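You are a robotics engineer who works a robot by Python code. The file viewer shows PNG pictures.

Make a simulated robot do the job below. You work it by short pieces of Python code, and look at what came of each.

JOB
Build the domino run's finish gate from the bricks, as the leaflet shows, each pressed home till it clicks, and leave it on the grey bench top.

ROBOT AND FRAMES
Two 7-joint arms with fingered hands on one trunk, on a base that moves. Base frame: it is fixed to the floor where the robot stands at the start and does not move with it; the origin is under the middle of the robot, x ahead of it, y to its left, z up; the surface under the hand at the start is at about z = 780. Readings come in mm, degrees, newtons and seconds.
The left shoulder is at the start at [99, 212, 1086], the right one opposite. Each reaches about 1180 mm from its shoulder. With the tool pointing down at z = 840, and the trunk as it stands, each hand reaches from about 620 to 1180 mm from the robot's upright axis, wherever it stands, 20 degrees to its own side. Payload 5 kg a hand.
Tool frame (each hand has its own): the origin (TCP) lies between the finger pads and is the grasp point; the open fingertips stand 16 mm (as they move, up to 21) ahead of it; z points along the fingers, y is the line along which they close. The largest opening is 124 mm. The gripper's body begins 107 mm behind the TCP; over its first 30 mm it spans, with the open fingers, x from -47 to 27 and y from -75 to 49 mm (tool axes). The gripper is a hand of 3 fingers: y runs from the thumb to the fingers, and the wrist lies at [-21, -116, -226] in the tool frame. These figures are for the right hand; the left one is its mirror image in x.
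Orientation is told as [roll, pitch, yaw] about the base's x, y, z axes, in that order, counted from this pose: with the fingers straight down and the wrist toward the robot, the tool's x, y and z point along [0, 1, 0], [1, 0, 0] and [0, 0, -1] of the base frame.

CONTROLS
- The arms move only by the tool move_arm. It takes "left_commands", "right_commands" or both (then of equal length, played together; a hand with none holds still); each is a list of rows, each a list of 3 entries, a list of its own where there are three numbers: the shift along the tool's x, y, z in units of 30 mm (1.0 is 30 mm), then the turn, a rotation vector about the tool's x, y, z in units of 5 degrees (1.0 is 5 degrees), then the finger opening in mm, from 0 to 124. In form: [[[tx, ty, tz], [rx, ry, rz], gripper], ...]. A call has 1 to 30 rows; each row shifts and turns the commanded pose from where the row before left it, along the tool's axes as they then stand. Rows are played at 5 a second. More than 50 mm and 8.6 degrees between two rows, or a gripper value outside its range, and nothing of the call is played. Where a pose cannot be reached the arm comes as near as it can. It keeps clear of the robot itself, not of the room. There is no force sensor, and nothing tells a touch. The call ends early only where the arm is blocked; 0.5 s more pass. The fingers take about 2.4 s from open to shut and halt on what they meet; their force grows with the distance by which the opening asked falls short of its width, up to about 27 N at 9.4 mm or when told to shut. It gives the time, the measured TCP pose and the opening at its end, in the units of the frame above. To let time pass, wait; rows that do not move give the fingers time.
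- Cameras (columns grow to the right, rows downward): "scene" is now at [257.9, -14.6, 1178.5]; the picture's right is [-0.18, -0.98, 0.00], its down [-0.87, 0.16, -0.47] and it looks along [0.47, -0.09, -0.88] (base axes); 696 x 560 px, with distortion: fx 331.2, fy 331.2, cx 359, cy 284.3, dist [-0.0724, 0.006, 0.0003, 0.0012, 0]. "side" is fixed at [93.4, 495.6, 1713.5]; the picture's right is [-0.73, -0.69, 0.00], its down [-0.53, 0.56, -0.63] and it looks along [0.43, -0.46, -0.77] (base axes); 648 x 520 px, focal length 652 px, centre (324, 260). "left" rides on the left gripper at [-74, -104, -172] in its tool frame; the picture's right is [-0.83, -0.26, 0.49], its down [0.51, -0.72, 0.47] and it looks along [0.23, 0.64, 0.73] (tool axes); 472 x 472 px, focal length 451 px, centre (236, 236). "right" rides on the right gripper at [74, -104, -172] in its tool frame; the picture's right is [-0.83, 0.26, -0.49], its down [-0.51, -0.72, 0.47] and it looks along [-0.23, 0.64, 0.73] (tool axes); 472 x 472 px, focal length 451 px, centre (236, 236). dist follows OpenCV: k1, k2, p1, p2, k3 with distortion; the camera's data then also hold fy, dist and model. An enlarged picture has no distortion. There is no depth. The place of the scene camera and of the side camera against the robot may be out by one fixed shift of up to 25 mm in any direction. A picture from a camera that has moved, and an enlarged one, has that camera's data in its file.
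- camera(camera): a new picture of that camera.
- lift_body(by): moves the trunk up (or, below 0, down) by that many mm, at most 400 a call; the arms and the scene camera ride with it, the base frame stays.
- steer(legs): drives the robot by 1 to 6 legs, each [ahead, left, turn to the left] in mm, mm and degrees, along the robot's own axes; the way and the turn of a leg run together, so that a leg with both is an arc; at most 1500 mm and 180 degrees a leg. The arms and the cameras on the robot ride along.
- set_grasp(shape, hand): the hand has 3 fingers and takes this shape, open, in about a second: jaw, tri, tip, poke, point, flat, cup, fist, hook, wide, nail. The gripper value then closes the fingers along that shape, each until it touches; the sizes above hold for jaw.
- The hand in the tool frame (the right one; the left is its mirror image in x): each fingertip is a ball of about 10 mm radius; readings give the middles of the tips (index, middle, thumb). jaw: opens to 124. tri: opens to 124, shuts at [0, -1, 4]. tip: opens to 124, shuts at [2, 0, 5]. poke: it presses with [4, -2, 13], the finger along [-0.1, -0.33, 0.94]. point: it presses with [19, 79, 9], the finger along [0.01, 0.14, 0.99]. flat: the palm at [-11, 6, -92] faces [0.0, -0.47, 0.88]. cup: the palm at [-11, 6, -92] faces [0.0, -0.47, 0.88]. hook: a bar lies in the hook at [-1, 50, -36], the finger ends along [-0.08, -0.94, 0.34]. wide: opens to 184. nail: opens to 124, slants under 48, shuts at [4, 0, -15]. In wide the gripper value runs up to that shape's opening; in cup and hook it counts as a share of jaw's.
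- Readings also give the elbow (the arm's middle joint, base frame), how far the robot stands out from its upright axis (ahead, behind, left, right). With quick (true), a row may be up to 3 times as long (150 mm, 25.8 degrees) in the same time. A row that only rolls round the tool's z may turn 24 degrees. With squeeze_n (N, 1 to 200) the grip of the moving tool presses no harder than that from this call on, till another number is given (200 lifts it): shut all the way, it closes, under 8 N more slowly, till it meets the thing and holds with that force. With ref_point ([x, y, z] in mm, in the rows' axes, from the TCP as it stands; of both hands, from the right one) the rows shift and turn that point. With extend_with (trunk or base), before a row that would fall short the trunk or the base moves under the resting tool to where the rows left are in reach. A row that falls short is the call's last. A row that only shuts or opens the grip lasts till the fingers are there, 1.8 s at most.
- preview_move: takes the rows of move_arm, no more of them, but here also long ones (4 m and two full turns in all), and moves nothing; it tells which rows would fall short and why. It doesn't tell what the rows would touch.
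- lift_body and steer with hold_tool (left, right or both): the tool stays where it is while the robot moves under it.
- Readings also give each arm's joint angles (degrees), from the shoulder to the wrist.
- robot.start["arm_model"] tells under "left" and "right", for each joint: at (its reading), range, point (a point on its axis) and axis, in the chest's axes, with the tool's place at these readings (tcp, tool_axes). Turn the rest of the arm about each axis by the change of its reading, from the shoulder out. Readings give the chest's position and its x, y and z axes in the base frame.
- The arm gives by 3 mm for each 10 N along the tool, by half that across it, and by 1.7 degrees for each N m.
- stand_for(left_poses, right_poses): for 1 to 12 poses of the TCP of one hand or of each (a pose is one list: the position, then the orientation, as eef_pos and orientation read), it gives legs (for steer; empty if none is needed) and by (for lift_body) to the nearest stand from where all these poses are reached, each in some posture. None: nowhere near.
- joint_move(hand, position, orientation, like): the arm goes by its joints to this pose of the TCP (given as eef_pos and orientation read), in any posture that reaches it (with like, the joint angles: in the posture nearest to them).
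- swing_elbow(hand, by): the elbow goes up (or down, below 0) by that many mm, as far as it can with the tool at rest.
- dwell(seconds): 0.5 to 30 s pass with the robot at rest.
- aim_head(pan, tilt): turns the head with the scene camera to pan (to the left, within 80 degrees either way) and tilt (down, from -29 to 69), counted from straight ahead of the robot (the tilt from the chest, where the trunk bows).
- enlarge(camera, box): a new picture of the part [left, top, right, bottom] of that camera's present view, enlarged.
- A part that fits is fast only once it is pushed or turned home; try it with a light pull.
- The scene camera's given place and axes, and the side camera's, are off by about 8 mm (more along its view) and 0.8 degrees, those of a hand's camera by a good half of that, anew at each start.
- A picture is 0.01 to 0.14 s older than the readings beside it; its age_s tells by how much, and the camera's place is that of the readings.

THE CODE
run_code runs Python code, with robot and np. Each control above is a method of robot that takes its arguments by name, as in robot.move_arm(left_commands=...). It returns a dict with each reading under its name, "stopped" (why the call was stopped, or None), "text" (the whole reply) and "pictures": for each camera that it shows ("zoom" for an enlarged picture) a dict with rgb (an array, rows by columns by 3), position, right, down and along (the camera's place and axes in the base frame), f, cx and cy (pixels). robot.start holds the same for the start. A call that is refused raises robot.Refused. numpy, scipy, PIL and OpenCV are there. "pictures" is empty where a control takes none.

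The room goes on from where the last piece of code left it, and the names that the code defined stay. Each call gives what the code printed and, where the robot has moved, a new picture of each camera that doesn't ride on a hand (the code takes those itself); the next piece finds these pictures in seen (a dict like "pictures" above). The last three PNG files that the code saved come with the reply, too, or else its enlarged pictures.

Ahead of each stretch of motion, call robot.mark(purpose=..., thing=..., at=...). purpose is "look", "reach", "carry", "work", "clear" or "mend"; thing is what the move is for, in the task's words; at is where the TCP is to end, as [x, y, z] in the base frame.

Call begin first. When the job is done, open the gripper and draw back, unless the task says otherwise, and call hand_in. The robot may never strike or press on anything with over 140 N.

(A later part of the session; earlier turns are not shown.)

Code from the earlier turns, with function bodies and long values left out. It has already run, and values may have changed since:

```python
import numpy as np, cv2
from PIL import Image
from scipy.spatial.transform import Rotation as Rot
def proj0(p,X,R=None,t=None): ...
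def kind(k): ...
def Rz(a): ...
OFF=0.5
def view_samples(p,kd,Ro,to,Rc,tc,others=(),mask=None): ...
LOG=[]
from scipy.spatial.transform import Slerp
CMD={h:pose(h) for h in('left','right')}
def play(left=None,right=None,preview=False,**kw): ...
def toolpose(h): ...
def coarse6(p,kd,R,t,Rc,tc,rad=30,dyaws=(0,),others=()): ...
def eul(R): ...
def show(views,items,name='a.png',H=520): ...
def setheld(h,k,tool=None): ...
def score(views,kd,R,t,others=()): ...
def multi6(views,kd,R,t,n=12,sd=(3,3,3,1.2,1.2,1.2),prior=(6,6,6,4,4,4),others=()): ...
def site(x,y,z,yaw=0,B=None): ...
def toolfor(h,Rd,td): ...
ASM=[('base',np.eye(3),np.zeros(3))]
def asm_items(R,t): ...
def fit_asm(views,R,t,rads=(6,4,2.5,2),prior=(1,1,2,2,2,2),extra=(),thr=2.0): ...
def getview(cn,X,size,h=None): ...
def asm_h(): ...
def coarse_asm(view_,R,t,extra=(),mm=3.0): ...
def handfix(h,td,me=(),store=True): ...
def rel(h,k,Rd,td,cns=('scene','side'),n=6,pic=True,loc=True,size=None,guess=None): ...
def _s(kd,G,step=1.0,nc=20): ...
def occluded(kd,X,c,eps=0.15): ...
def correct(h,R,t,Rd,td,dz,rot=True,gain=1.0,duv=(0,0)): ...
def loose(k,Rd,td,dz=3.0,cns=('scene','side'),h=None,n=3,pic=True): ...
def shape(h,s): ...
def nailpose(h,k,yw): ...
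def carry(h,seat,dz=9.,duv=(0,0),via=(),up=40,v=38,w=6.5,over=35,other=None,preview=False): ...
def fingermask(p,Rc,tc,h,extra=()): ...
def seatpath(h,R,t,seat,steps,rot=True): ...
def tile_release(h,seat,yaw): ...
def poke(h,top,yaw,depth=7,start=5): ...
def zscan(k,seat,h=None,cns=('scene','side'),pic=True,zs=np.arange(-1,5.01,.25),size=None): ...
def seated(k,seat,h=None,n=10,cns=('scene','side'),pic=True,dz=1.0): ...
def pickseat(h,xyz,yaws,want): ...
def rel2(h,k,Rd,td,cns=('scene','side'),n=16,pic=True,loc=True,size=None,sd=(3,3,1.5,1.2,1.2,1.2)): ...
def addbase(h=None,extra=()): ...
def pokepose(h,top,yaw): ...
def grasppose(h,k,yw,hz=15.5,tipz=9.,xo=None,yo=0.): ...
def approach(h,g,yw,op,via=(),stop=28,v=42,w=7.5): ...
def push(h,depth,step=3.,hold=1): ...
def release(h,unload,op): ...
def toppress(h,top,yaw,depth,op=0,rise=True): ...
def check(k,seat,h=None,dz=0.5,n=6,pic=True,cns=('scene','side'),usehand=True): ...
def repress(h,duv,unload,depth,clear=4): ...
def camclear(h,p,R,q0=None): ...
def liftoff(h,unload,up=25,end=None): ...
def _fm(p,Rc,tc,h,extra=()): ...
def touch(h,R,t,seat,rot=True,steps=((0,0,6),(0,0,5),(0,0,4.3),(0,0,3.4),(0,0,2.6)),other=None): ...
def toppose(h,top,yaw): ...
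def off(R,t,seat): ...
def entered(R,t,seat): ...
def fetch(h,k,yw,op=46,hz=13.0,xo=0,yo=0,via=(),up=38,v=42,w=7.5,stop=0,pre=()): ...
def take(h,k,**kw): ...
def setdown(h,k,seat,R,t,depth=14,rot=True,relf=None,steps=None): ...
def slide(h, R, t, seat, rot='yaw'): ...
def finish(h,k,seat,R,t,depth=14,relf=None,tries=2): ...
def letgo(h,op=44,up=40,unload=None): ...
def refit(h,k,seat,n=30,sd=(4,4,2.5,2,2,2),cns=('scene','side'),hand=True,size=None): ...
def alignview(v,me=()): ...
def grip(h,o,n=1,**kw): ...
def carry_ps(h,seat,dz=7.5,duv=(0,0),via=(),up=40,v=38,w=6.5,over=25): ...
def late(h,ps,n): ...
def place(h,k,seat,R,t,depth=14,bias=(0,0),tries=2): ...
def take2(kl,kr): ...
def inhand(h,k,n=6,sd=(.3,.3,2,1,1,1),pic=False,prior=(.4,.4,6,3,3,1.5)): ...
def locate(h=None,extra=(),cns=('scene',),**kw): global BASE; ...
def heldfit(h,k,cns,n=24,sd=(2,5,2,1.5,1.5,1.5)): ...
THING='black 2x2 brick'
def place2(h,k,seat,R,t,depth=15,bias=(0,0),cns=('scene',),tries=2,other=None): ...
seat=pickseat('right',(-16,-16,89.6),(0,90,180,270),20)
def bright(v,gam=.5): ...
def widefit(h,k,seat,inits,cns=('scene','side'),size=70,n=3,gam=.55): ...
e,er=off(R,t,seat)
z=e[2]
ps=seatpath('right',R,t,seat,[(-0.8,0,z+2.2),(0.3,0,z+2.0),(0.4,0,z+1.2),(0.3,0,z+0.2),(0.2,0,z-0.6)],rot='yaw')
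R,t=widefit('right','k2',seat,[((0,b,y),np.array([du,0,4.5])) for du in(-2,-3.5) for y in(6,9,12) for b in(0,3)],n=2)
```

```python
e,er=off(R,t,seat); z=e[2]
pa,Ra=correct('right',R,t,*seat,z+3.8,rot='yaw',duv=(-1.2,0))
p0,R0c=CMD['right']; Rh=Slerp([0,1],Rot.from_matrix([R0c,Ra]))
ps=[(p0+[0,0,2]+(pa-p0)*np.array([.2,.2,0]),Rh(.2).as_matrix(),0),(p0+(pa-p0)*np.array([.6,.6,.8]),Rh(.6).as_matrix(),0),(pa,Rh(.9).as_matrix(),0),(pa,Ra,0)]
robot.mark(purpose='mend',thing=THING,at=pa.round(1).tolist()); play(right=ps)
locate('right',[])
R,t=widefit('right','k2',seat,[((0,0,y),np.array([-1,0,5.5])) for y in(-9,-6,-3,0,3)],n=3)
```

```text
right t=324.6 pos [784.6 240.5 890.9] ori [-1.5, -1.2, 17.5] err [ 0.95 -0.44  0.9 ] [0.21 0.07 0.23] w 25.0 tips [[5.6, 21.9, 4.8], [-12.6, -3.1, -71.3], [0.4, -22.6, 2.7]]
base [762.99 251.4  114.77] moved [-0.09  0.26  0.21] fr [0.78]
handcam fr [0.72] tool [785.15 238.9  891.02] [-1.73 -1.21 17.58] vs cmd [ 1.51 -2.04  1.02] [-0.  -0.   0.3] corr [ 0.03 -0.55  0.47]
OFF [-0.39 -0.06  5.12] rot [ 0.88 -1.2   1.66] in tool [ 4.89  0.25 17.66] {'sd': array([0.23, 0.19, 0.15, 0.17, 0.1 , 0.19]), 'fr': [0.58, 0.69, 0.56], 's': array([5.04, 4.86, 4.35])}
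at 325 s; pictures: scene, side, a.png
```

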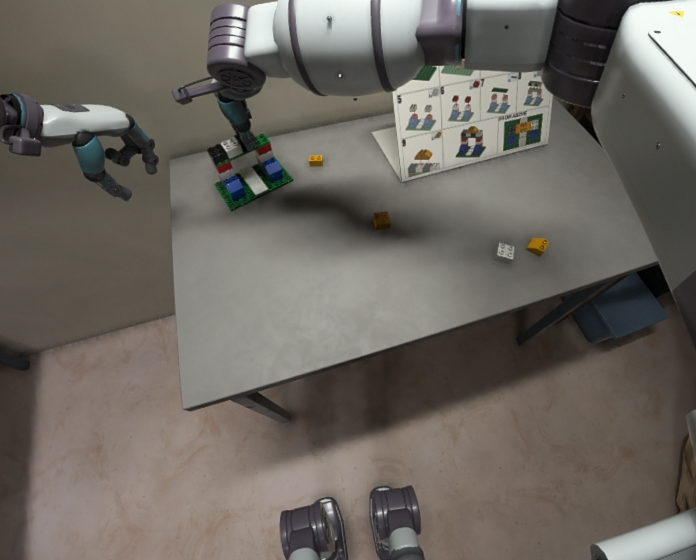

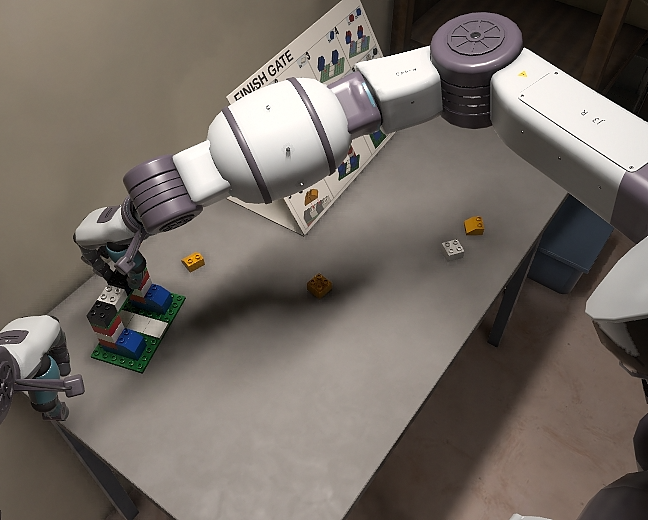

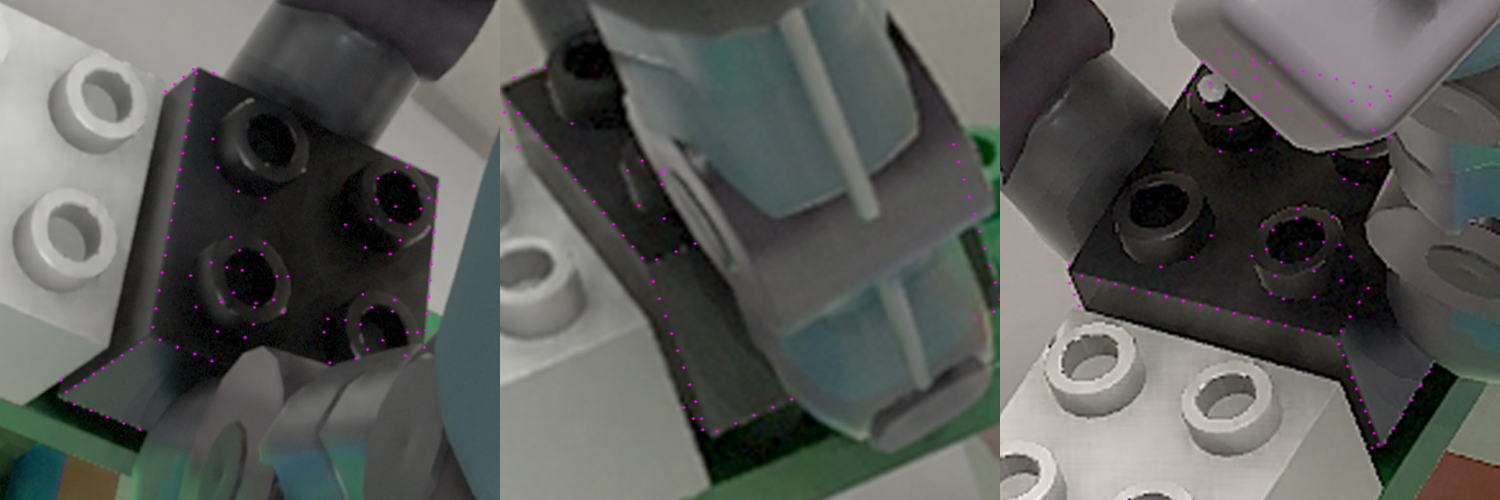

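```python
R2,t2=rel('right','k2',*seat,n=6,pic=False)
Rm=Rot.from_matrix([R,R2]).mean().as_matrix(); tm=(t+t2)/2
touch('right',Rm,tm,seat,steps=[(0,0,5.2),(0,0,4.6),(0,0,3.8),(0,0,3.0),(0,0,2.4)])
R,t=rel('right','k2',*seat,n=6,pic=False)
R2,t2=widefit('right','k2',seat,[((0,0,y),np.array([0,0,3.8])) for y in(-3,0,3)],n=3)
```

```text
base [762.99 251.39 114.77] moved [-0. -0. -0.] fr [0.78]
handcam fr [0.71] tool [785.14 238.9  891.05] [-1.73 -1.21 17.58] vs cmd [ 1.5  -2.04  1.04] [-0.01 -0.01  0.3 ] corr [ 0.02 -0.56  0.5 ]
OFF (u,v,z) [-0.56 -0.05  5.08] rot [ 1.08 -0.86  1.54] in tool [ 4.72  0.27 17.72] fr [0.55, 0.73, 0.55] sd [0.17 0.1  0.19]
right t=326.1 pos [783.5 239.8 890.2] ori [-2.4, -2.4, 15.6] err [ 0.63 -1.7   2.85] [ 0.22 -0.02 -0.1 ] w 25.4 tips [[1.8, 22.3, 4.7], [-12.6, -3.1, -71.3], [2.8, -23.4, 4.2]]
base [762.95 252.42 114.71] moved [-0.04  1.03 -0.06] fr [0.78]
handcam fr [0.72] tool [784.43 238.07 890.41] [-2.59 -2.42 15.7 ] vs cmd [ 1.56 -3.44  3.06] [ 0.04 -0.09  0.  ] corr [-0.57 -0.5   0.97]
OFF (u,v,z) [-4.36 -0.47  2.98] rot [ 0.51 -2.65 -4.41] in tool [ 2.98  1.85 19.3 ] fr [0.22, 0.38, 0.28] sd [0.24 0.08 0.24]
handcam fr [0.72] tool [784.42 238.06 890.41] [-2.59 -2.42 15.7 ] vs cmd [ 1.55 -3.44  3.06] [ 0.04 -0.09 -0.  ] corr [-0.58 -0.51  0.97]
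OFF [ 0.11 -1.13  2.39] rot [-3.29  3.09  1.4 ] in tool [ 7.52  1.78 19.68] {'sd': array([0.27, 0.31, 0.22, 0.2 , 0.12, 0.22]), 'fr': [0.44, 0.48, 0.3], 's': array([2.78, 3.48, 2.56])}
at 326 s; pictures: scene, side, a.png
```

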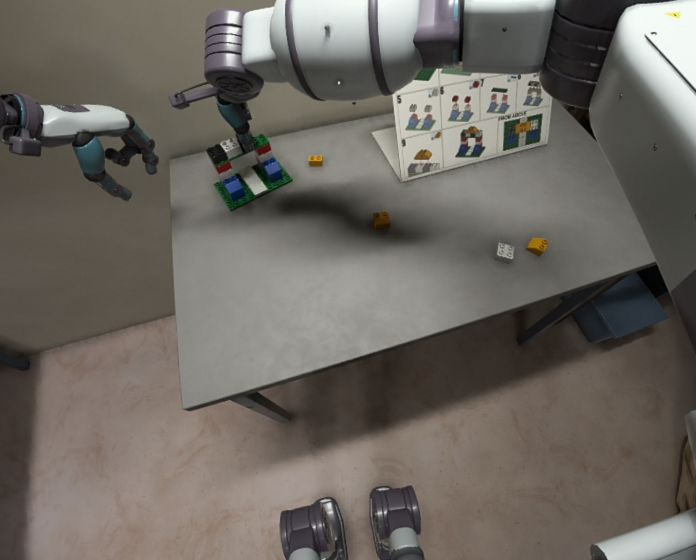

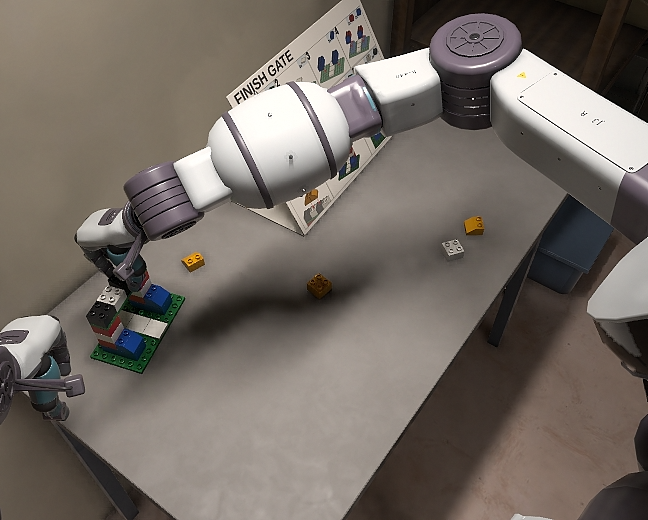

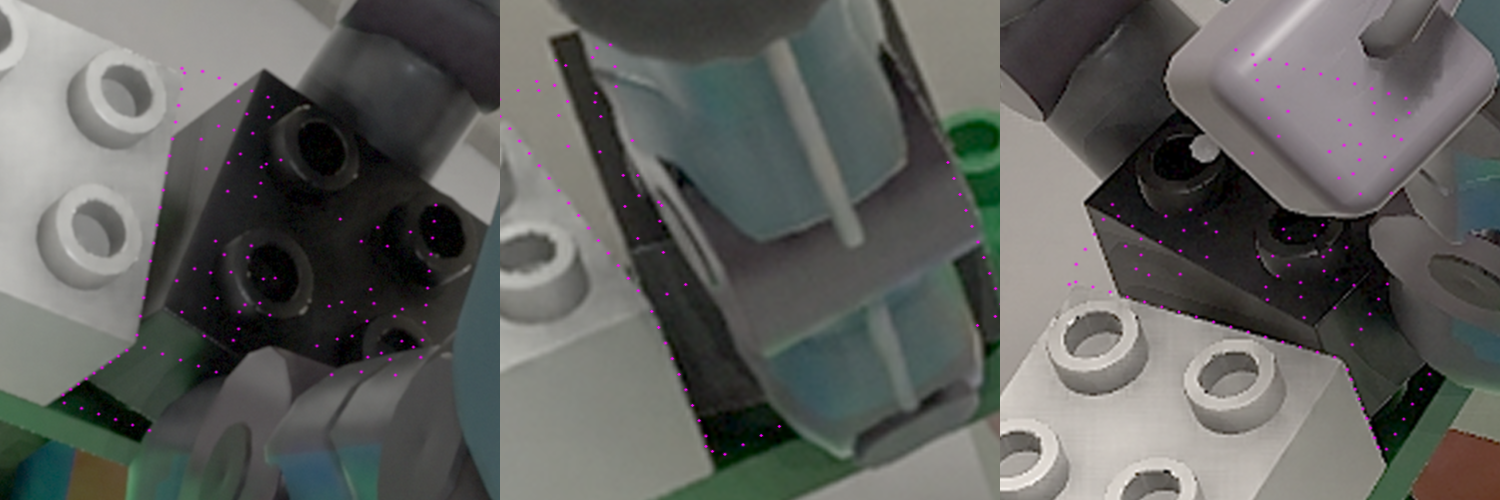

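```python
R,t=widefit('right','k2',seat,[((0,b,y),np.array([du,0,4.5])) for du in(-3,-4.5) for y in(-10,-13,-16) for b in(-2,1)],n=2)
```

```text
handcam fr [0.72] tool [784.42 238.06 890.42] [-2.59 -2.42 15.7 ] vs cmd [ 1.56 -3.45  3.06] [ 0.05 -0.09  0.  ] corr [-0.57 -0.51  0.97]
OFF [-2.61  0.85  4.43] rot [ -0.91  -0.43 -11.95] in tool [ 4.43  0.33 17.72] {'sd': array([0.2 , 0.24, 0.13, 0.16, 0.07, 0.17]), 'fr': [0.62, 0.77, 0.5], 's': array([4.45, 5.45, 3.48])}
at 326 s; pictures: a.png
```

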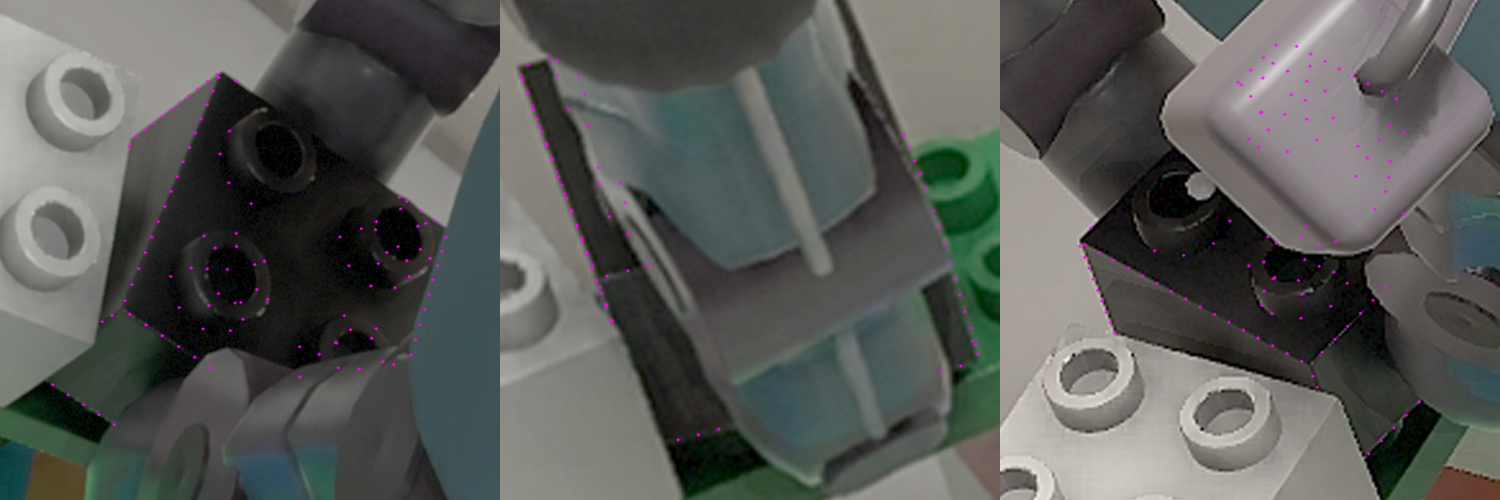

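```python
e,er=off(R,t,seat); z=e[2]
Rg=Rz(12-7.5)@R   # expect the pinch to relax by about 4.5 degrees
pa,Ra=correct('right',Rg,t,*seat,z+3.5,rot='yaw',duv=(-2.6,0))
p0,R0c=CMD['right']; Rh=Slerp([0,1],Rot.from_matrix([R0c,Ra]))
ps=[(p0+[0,0,2.2],Rh(.15).as_matrix(),0),(p0+(pa-p0)*np.array([.6,.6,.9]),Rh(.6).as_matrix(),0),(pa,Rh(.9).as_matrix(),0),(pa,Ra,0),(pa,Ra,0)]
robot.mark(purpose='mend',thing=THING,at=pa.round(1).tolist()); play(right=ps,squeeze_n=8)
locate('right',[])
R,t=widefit('right','k2',seat,[((0,0,y),np.array([-2,0,5.3])) for y in(-9,-6,-3,0,3,6)],n=3)
```

```text
right t=327.6 pos [784.6 240.  892.3] ori [-2.6, -2.3, 23.1] err [ 0.47 -1.9   1.45] [-0.    0.02 -0.06] w 26.6 tips [[1.5, 23.4, 5.1], [-12.6, -3.1, -71.3], [3.2, -24.5, 4.1]]
base [762.93 254.47 114.68] moved [-0.02  2.05 -0.03] fr [0.77]
handcam fr [0.71] tool [785.67 239.04 892.26] [-2.82 -2.32 23.17] vs cmd [ 1.54 -2.85  1.4 ] [-0.2  -0.09  0.  ] corr [ 1.33 -1.48  0.87]
OFF [-4.07  0.98  6.01] rot [-2.94  0.73 -4.45] in tool [ 4.35 -0.03 17.96] {'sd': array([0.15, 0.18, 0.1 , 0.14, 0.05, 0.16]), 'fr': [0.65, 0.73, 0.84], 's': array([4.57, 4.81, 5.21])}
at 328 s; pictures: scene, side, a.png
```

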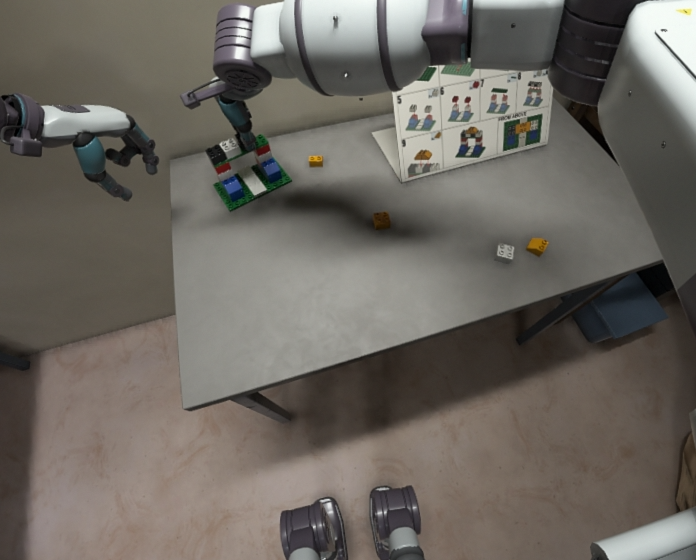

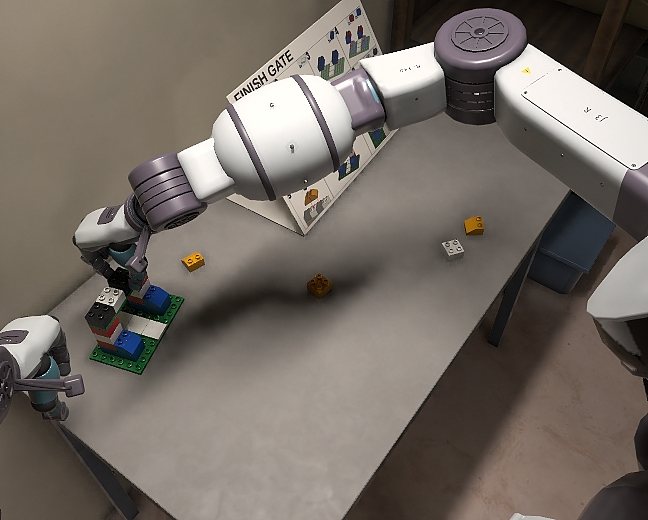

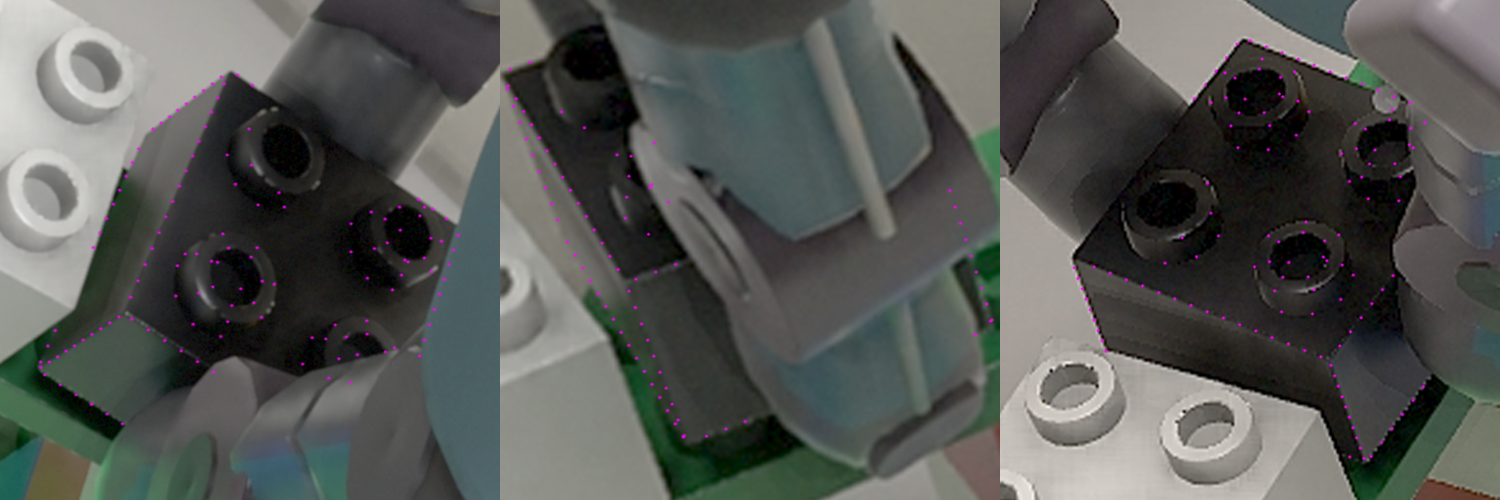

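```python
ps=seatpath('right',R,t,seat,[(-2.2,0,6.0),(-0.9,0,5.6),(-0.7,0,5.3)])
robot.mark(purpose='carry',thing=THING,at=ps[-1][0].round(1).tolist()); play(right=ps)
locate('right',[])
R,t=widefit('right','k2',seat,[((0,0,y),np.array([-0.8,0,5.3])) for y in(-3,0,3,6,9)],n=3)
```

```text
right t=328.7 pos [784.7 243.7 890.3] ori [-1.8, 0.6, 27.6] err [-0.11 -1.95  0.19] [0.04 0.01 0.01] w 26.5 tips [[1.5, 23.4, 5.1], [-12.6, -3.1, -71.3], [1.2, -23.6, 3.9]]
base [763.04 254.5  114.68] moved [ 0.11  0.03 -0.  ] fr [0.78]
handcam fr [0.72] tool [786.15 243.1  890.53] [-1.95  0.59 27.58] vs cmd [ 1.34 -2.55  0.42] [-0.09 -0.07 -0.02] corr [-0.2   0.19 -0.91]
OFF [-1.09  0.25  4.74] rot [0.57 0.4  2.41] in tool [ 3.54 -0.16 17.57] {'sd': array([0.2 , 0.18, 0.13, 0.14, 0.08, 0.16]), 'fr': [0.63, 0.68, 0.89], 's': array([4.52, 4.93, 5.29])}
at 329 s; pictures: scene, side, a.png
```

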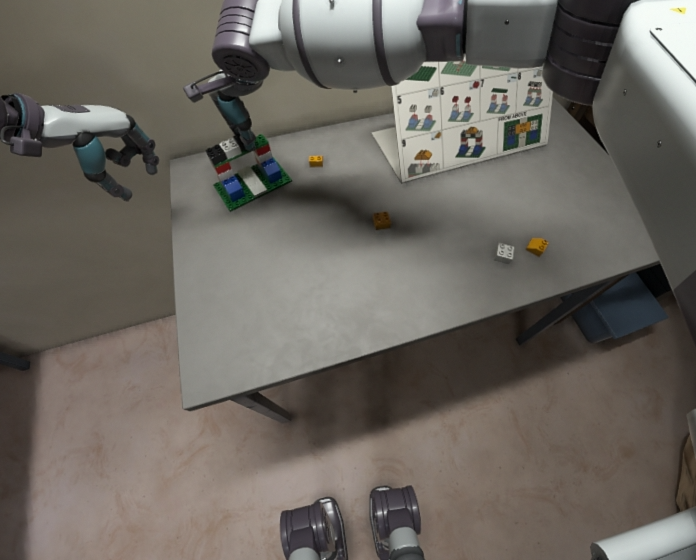

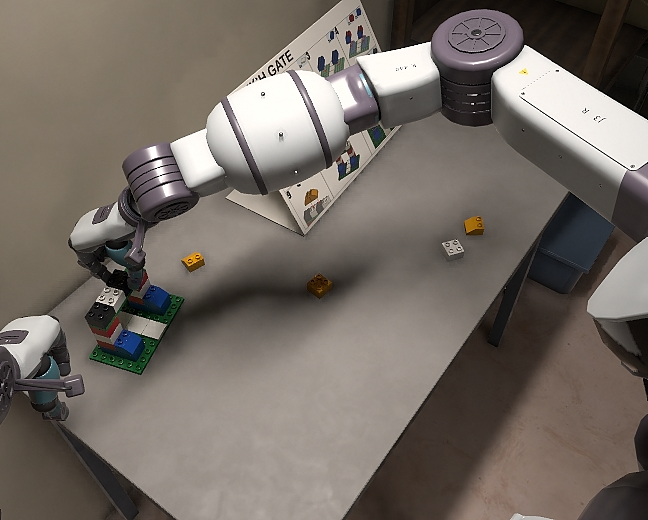

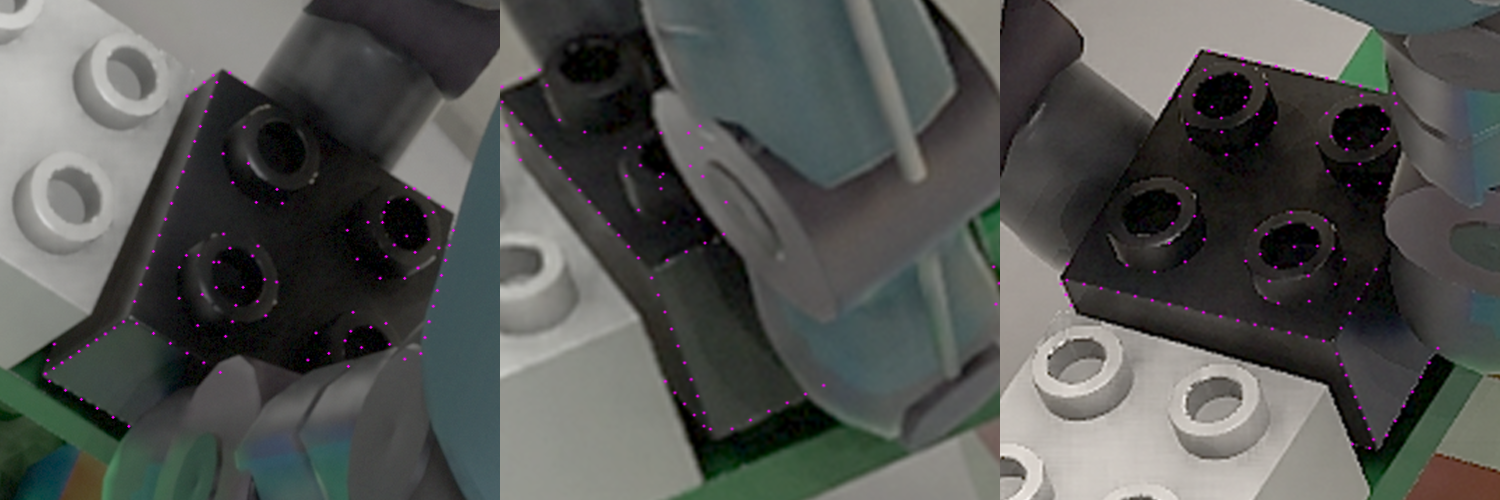

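```python
ps=seatpath('right',R,t,seat,[(-0.3,0,5.5),(0.1,0,5.3),(0.15,0,4.6),(0.15,0,3.8),(0.1,0,3.0)],rot='yaw')
robot.mark(purpose='carry',thing=THING,at=ps[-1][0].round(1).tolist()); play(right=ps)
locate('right',[])
R,t=widefit('right','k2',seat,[((0,0,y),np.array([-0.3,0,4.2])) for y in(-6,-3,0,3,6,9)],n=3)
```

```text
right t=329.8 pos [785.4 244.2 891.8] ori [-1.7, 0.7, 25.2] err [ 0.97 -2.57  3.43] [0.09 0.14 0.01] w 26.5 tips [[1.5, 23.4, 5.1], [-12.6, -3.1, -71.3], [1.2, -23.6, 3.9]]
base [763.05 254.5  114.7 ] moved [0.01 0.   0.02] fr [0.77]
handcam fr [0.71] tool [786.44 244.18 890.37] [-1.9   0.55 25.13] vs cmd [ 2.   -2.59  2.  ] [-0.03 -0.09 -0.05] corr [0.14 0.28 0.52]
OFF [-0.51 -1.19  3.76] rot [ 0.6  -0.18  0.65] in tool [ 3.25  0.46 18.39] {'sd': array([0.22, 0.18, 0.13, 0.15, 0.09, 0.16]), 'fr': [0.64, 0.71, 0.87], 's': array([4.71, 4.81, 5.23])}
at 330 s; pictures: scene, side, a.png
```

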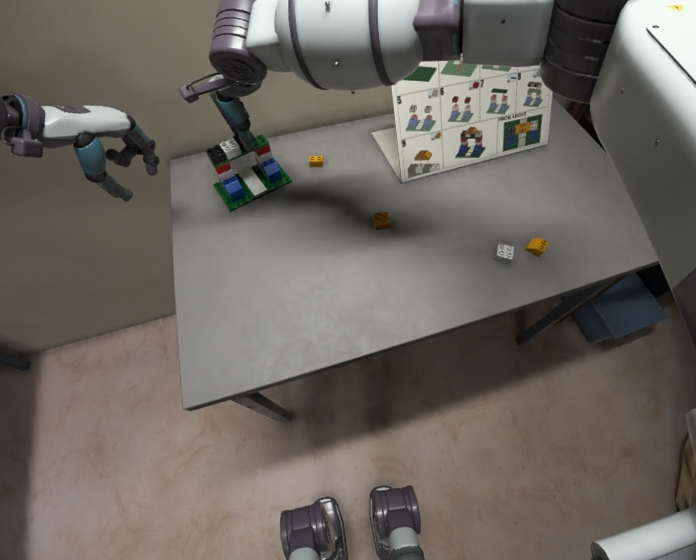

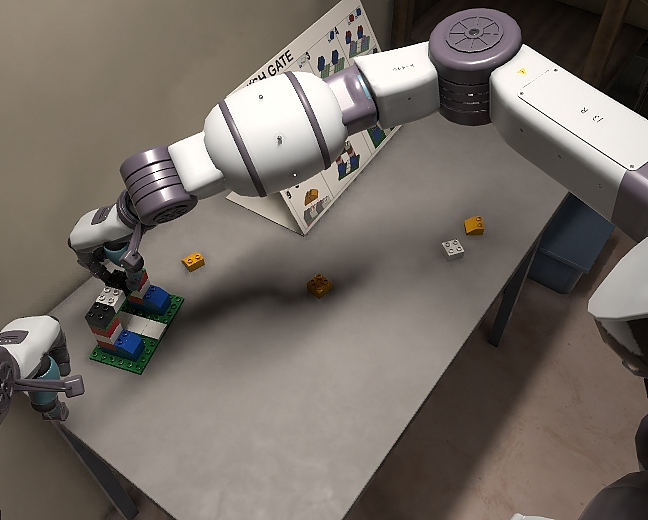

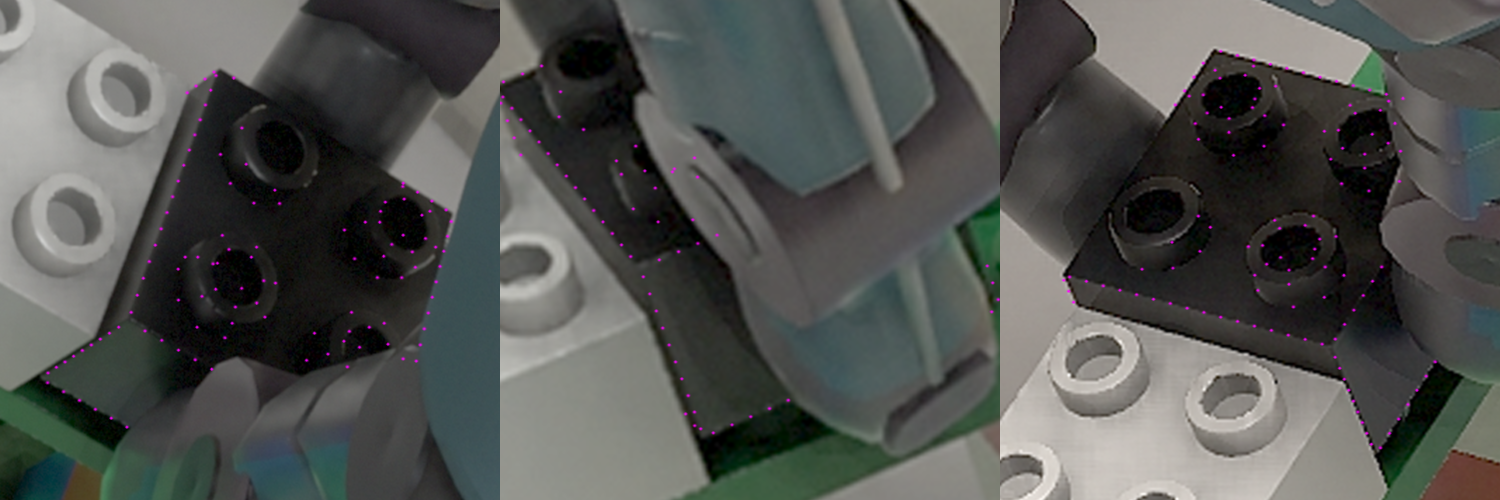

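```python
def views_fix(h,c,size,cns=('scene','side'),me=(),gam=.6):
    dR,dt,w=handfix(h,np.array([0,-16,89.6]),me); p,Rc,tc=getview(h,c,size,h)
    return [bright((p,dR@Rc,dR@tc+dt),gam)]+[bright(getview(cn,c,size,h),gam) for cn in cns]
c=site(-4,-6,106)[1]; RB_,tB=site(0,0,0); items=asm_items(RB_,tB); kd=kind('k2')
V=views_fix('right',c,55,me=[(kd,R,t)])
iw=[i for i,a in enumerate(ASM) if a[0]=='w3'][0]
ims=[]
for p,Rc,tc in V:
    uvw=view_samples(p,items[iw][0],items[iw][1],items[iw][2],Rc,tc,[(kd,R,t)])[1]; uvk=view_samples(p,kd,R,t,Rc,tc,items)[1]
    cc=proj0(p,site(0,0,108.8)[1],Rc,tc)[0]; s=22/(p['f']/np.linalg.norm(c-tc))
    M=np.array([[s,0,320-s*(cc[0]-OFF)],[0,s,380-s*(cc[1]-OFF)]])
    im=cv2.warpAffine(p['rgb'],M,(640,700),flags=cv2.INTER_CUBIC)
    for uv,col in((uvw,(255,0,0)),(uvk,(0,255,255))):
        for q in uv:
            x=M@np.r_[q-OFF,1]; cv2.circle(im,(int(round(x[0])),int(round(x[1]))),1,col,-1)
    ims.append(im)
Image.fromarray(np.hstack(ims)).save('a.png')
```

```text
handcam fr [0.72] tool [786.53 244.15 890.19] [-1.92  0.57 25.11] vs cmd [ 2.1  -2.62  1.82] [-0.06 -0.07 -0.07] corr [0.23 0.25 0.34]
at 330 s; pictures: a.png
```

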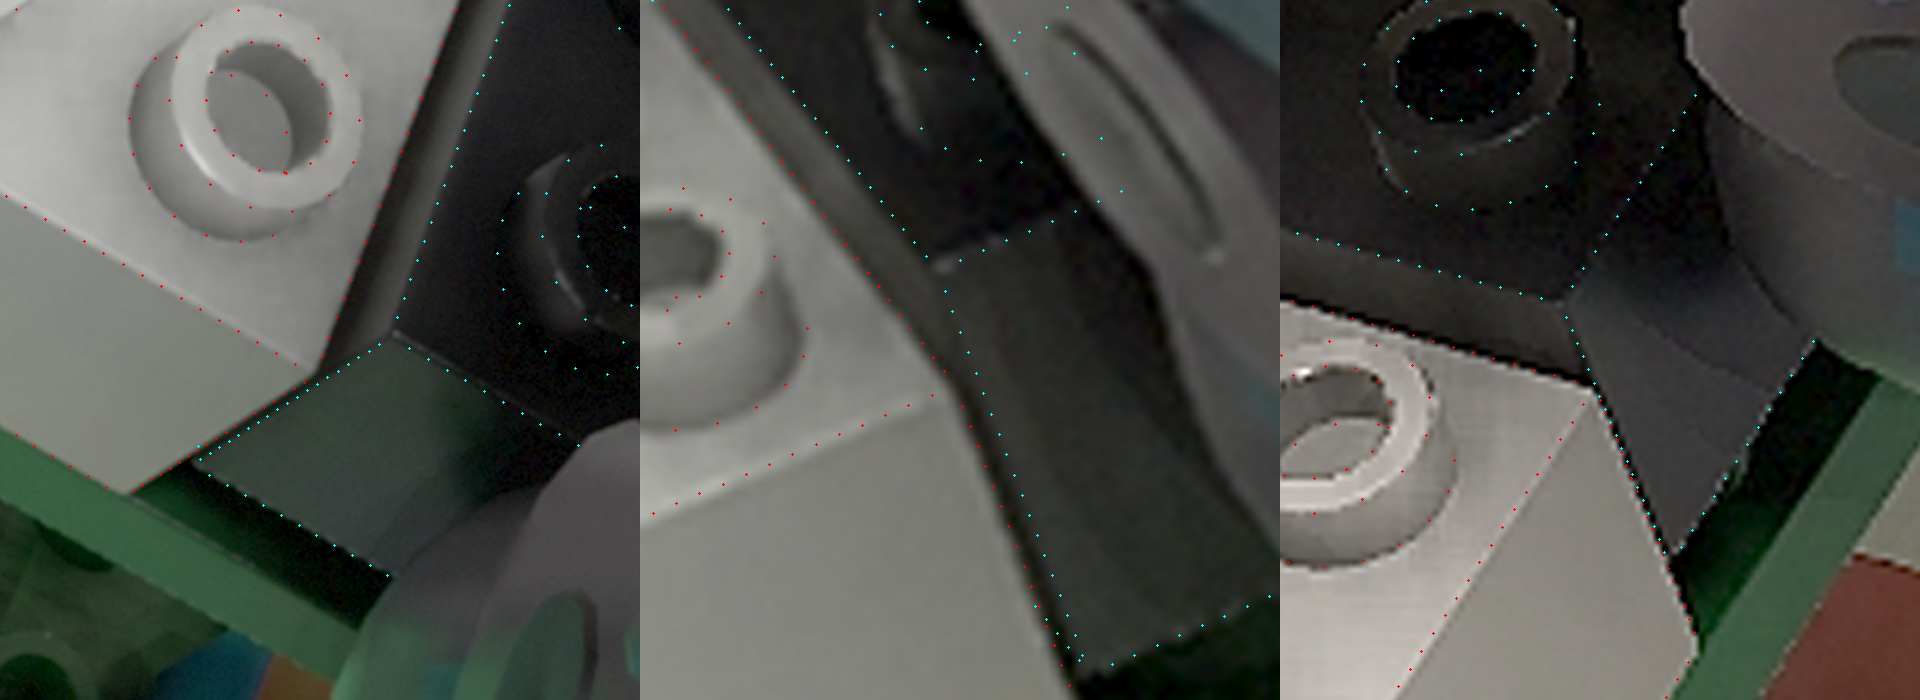

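```python
p0,R0c=CMD['right']; du=RB_@np.array([0.55,0.9,0]); Ra=Rz(-0.5)@R0c
ps=[(p0+du*.6+[0,0,1.2],Ra,0),(p0+du+[0,0,1.0],Ra,0),(p0+du+[0,0,.3],Ra,0),(p0+du+[0,0,-.4],Ra,0)]
robot.mark(purpose='carry',thing=THING,at=ps[-1][0].round(1).tolist()); play(right=ps)
locate('right',[])
R,t=widefit('right','k2',seat,[((0,0,y),np.array([-0.3,0,3.8])) for y in(-6,-3,0,3,6)],n=3)
def corner(h,k,R,t,X,nb,cns=('scene','side'),name='b.png'):
    RB_,tB=site(0,0,0); items=asm_items(RB_,tB); kd=kind(k); c=site(*X)[1]
    V=views_fix(h,c,55,me=[(kd,R,t)],cns=cns); iw=[i for i,a in enumerate(ASM) if a[0]==nb][0]; ims=[]
    for p,Rc,tc in V:
        uvw=view_samples(p,*items[iw][:3],Rc,tc,[(kd,R,t)])[1]; uvk=view_samples(p,kd,R,t,Rc,tc,items)[1]
        cc=proj0(p,c,Rc,tc)[0]; s=22/(p['f']/np.linalg.norm(c-tc))
        M=np.array([[s,0,320-s*(cc[0]-OFF)],[0,s,330-s*(cc[1]-OFF)]]); im=cv2.warpAffine(p['rgb'],M,(640,700),flags=cv2.INTER_CUBIC)
        for uv,col in((uvw,(255,0,0)),(uvk,(0,255,255))):
            for q in uv:
                x=M@np.r_[q-OFF,1]; cv2.circle(im,(int(round(x[0])),int(round(x[1]))),1,col,-1)
        ims.append(im)
    Image.fromarray(np.hstack(ims)).save(name)
corner('right','k2',R,t,(0,0,108.8),'w3')
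```

```text
right t=331.1 pos [783.6 244.7 890.7] ori [-1.8, 0.6, 24.5] err [ 0.21 -2.19  2.73] [ 0.04  0.01 -0.18] w 26.3 tips [[1.5, 23.4, 5.1], [-12.6, -3.1, -71.3], [-0.7, -24.1, 4.1]]
base [763.27 253.64 115.1 ] moved [ 0.22 -0.86  0.4 ] fr [0.78]
handcam fr [0.73] tool [785.29 243.51 889.72] [-1.88  0.48 24.62] vs cmd [ 1.91 -3.38  1.75] [ 0.01 -0.13 -0.06] corr [ 0.04 -1.    0.31]
OFF [0.46 0.15 3.51] rot [ 0.25 -1.23 -0.05] in tool [ 3.57  0.33 17.99] {'sd': array([0.24, 0.2 , 0.15, 0.19, 0.1 , 0.21]), 'fr': [0.46, 0.61, 0.76], 's': array([4.47, 5.22, 5.18])}
handcam fr [0.73] tool [785.4  243.53 889.57] [-1.92  0.5  24.61] vs cmd [ 2.02 -3.36  1.6 ] [-0.03 -0.14 -0.07] corr [ 0.14 -0.98  0.16]
at 331 s; pictures: scene, side, a.png, b.png
```

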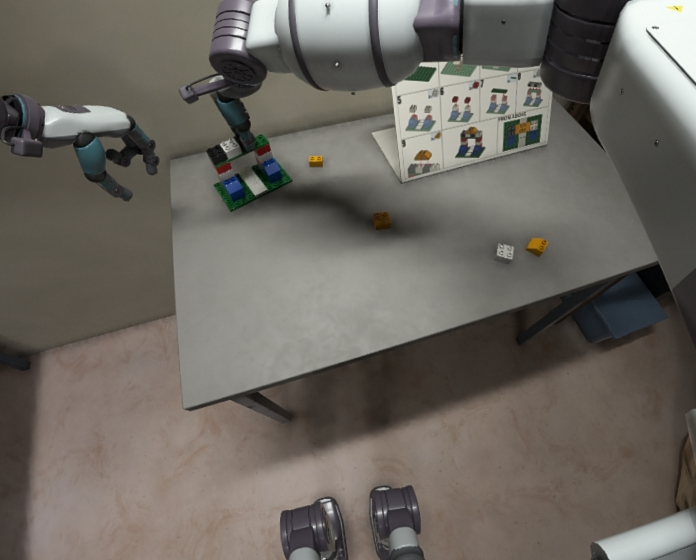

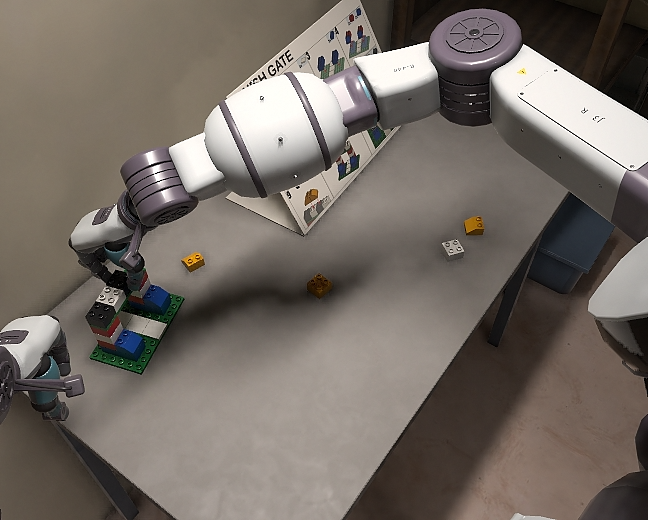

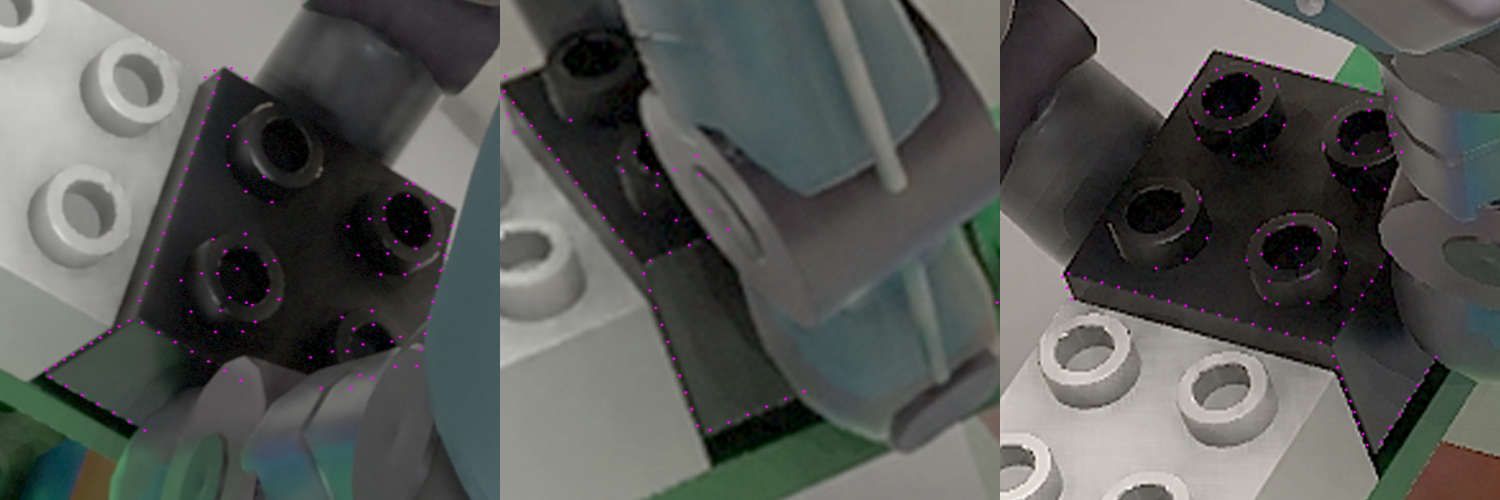

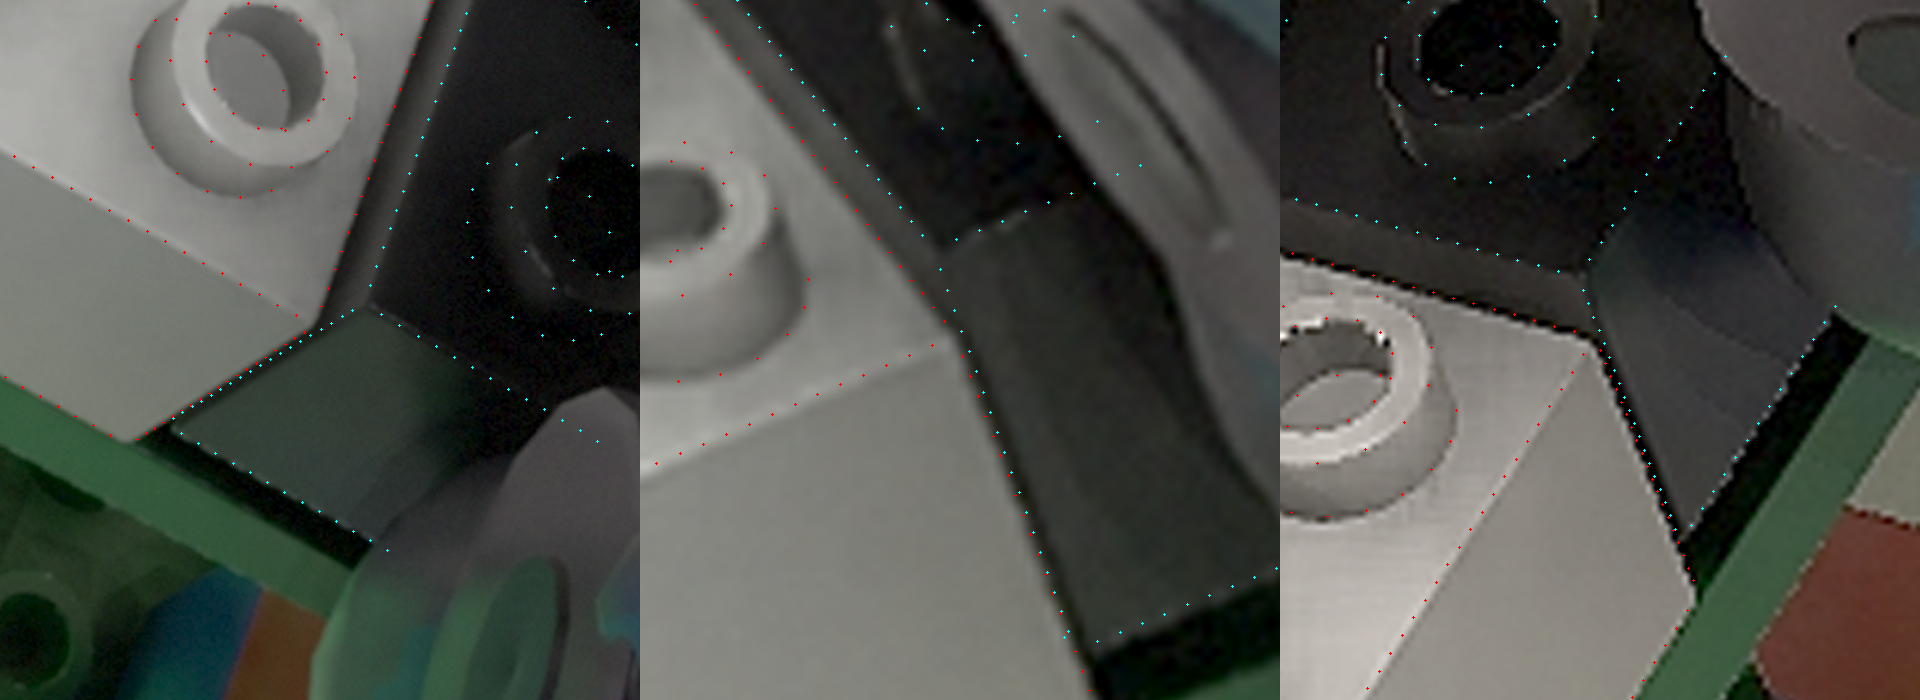

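```python
p0,R0c=CMD['right']
robot.mark(purpose='work',thing=THING,at=(p0-[0,0,2]).round(1).tolist())
play(right=[(p0-[0,0,d],R0c,0) for d in(0.7,1.5,4,7,10,13,15.5,15.5)],squeeze_n=200)
locate('right',[])
R,t=widefit('right','k2',seat,[((0,b,0),np.array([0,0,z])) for z in(0,1,2.5) for b in(0,-3)],n=3)
corner('right','k2',R,t,(0,0,104),'w3')
```

```text
right t=332.9 pos [784.6 244.4 884.6] ori [-1.8, -0.1, 24.5] err [ 1.21 -2.49 12.13] [ 0.33 -0.63 -0.18] w 26.1 tips [[2.1, 21.6, 4.5], [-12.6, -3.1, -71.3], [-0.3, -23.1, 2.8]]
base [763.72 253.96 115.35] moved [0.45 0.31 0.25] fr [0.78]
handcam fr [0.72] tool [785.28 244.2  884.72] [-1.83 -0.09 24.53] vs cmd [ 1.9  -2.7  12.25] [ 0.29 -0.63 -0.16] corr [ 0.54 -0.72 -0.61]
OFF [0.22 0.29 0.16] rot [ 0.5   0.57 -0.5 ] in tool [ 2.8   0.35 16.37] {'sd': array([0.29, 0.2 , 0.15, 0.16, 0.11, 0.18]), 'fr': [0.52, 0.83, 0.74], 's': array([3.97, 5.11, 5.07])}
handcam fr [0.73] tool [785.4  244.22 884.55] [-1.9  -0.07 24.51] vs cmd [ 2.02 -2.68 12.07] [ 0.23 -0.64 -0.17] corr [ 0.66 -0.7  -0.79]
at 333 s; pictures: scene, side, a.png, b.png
```

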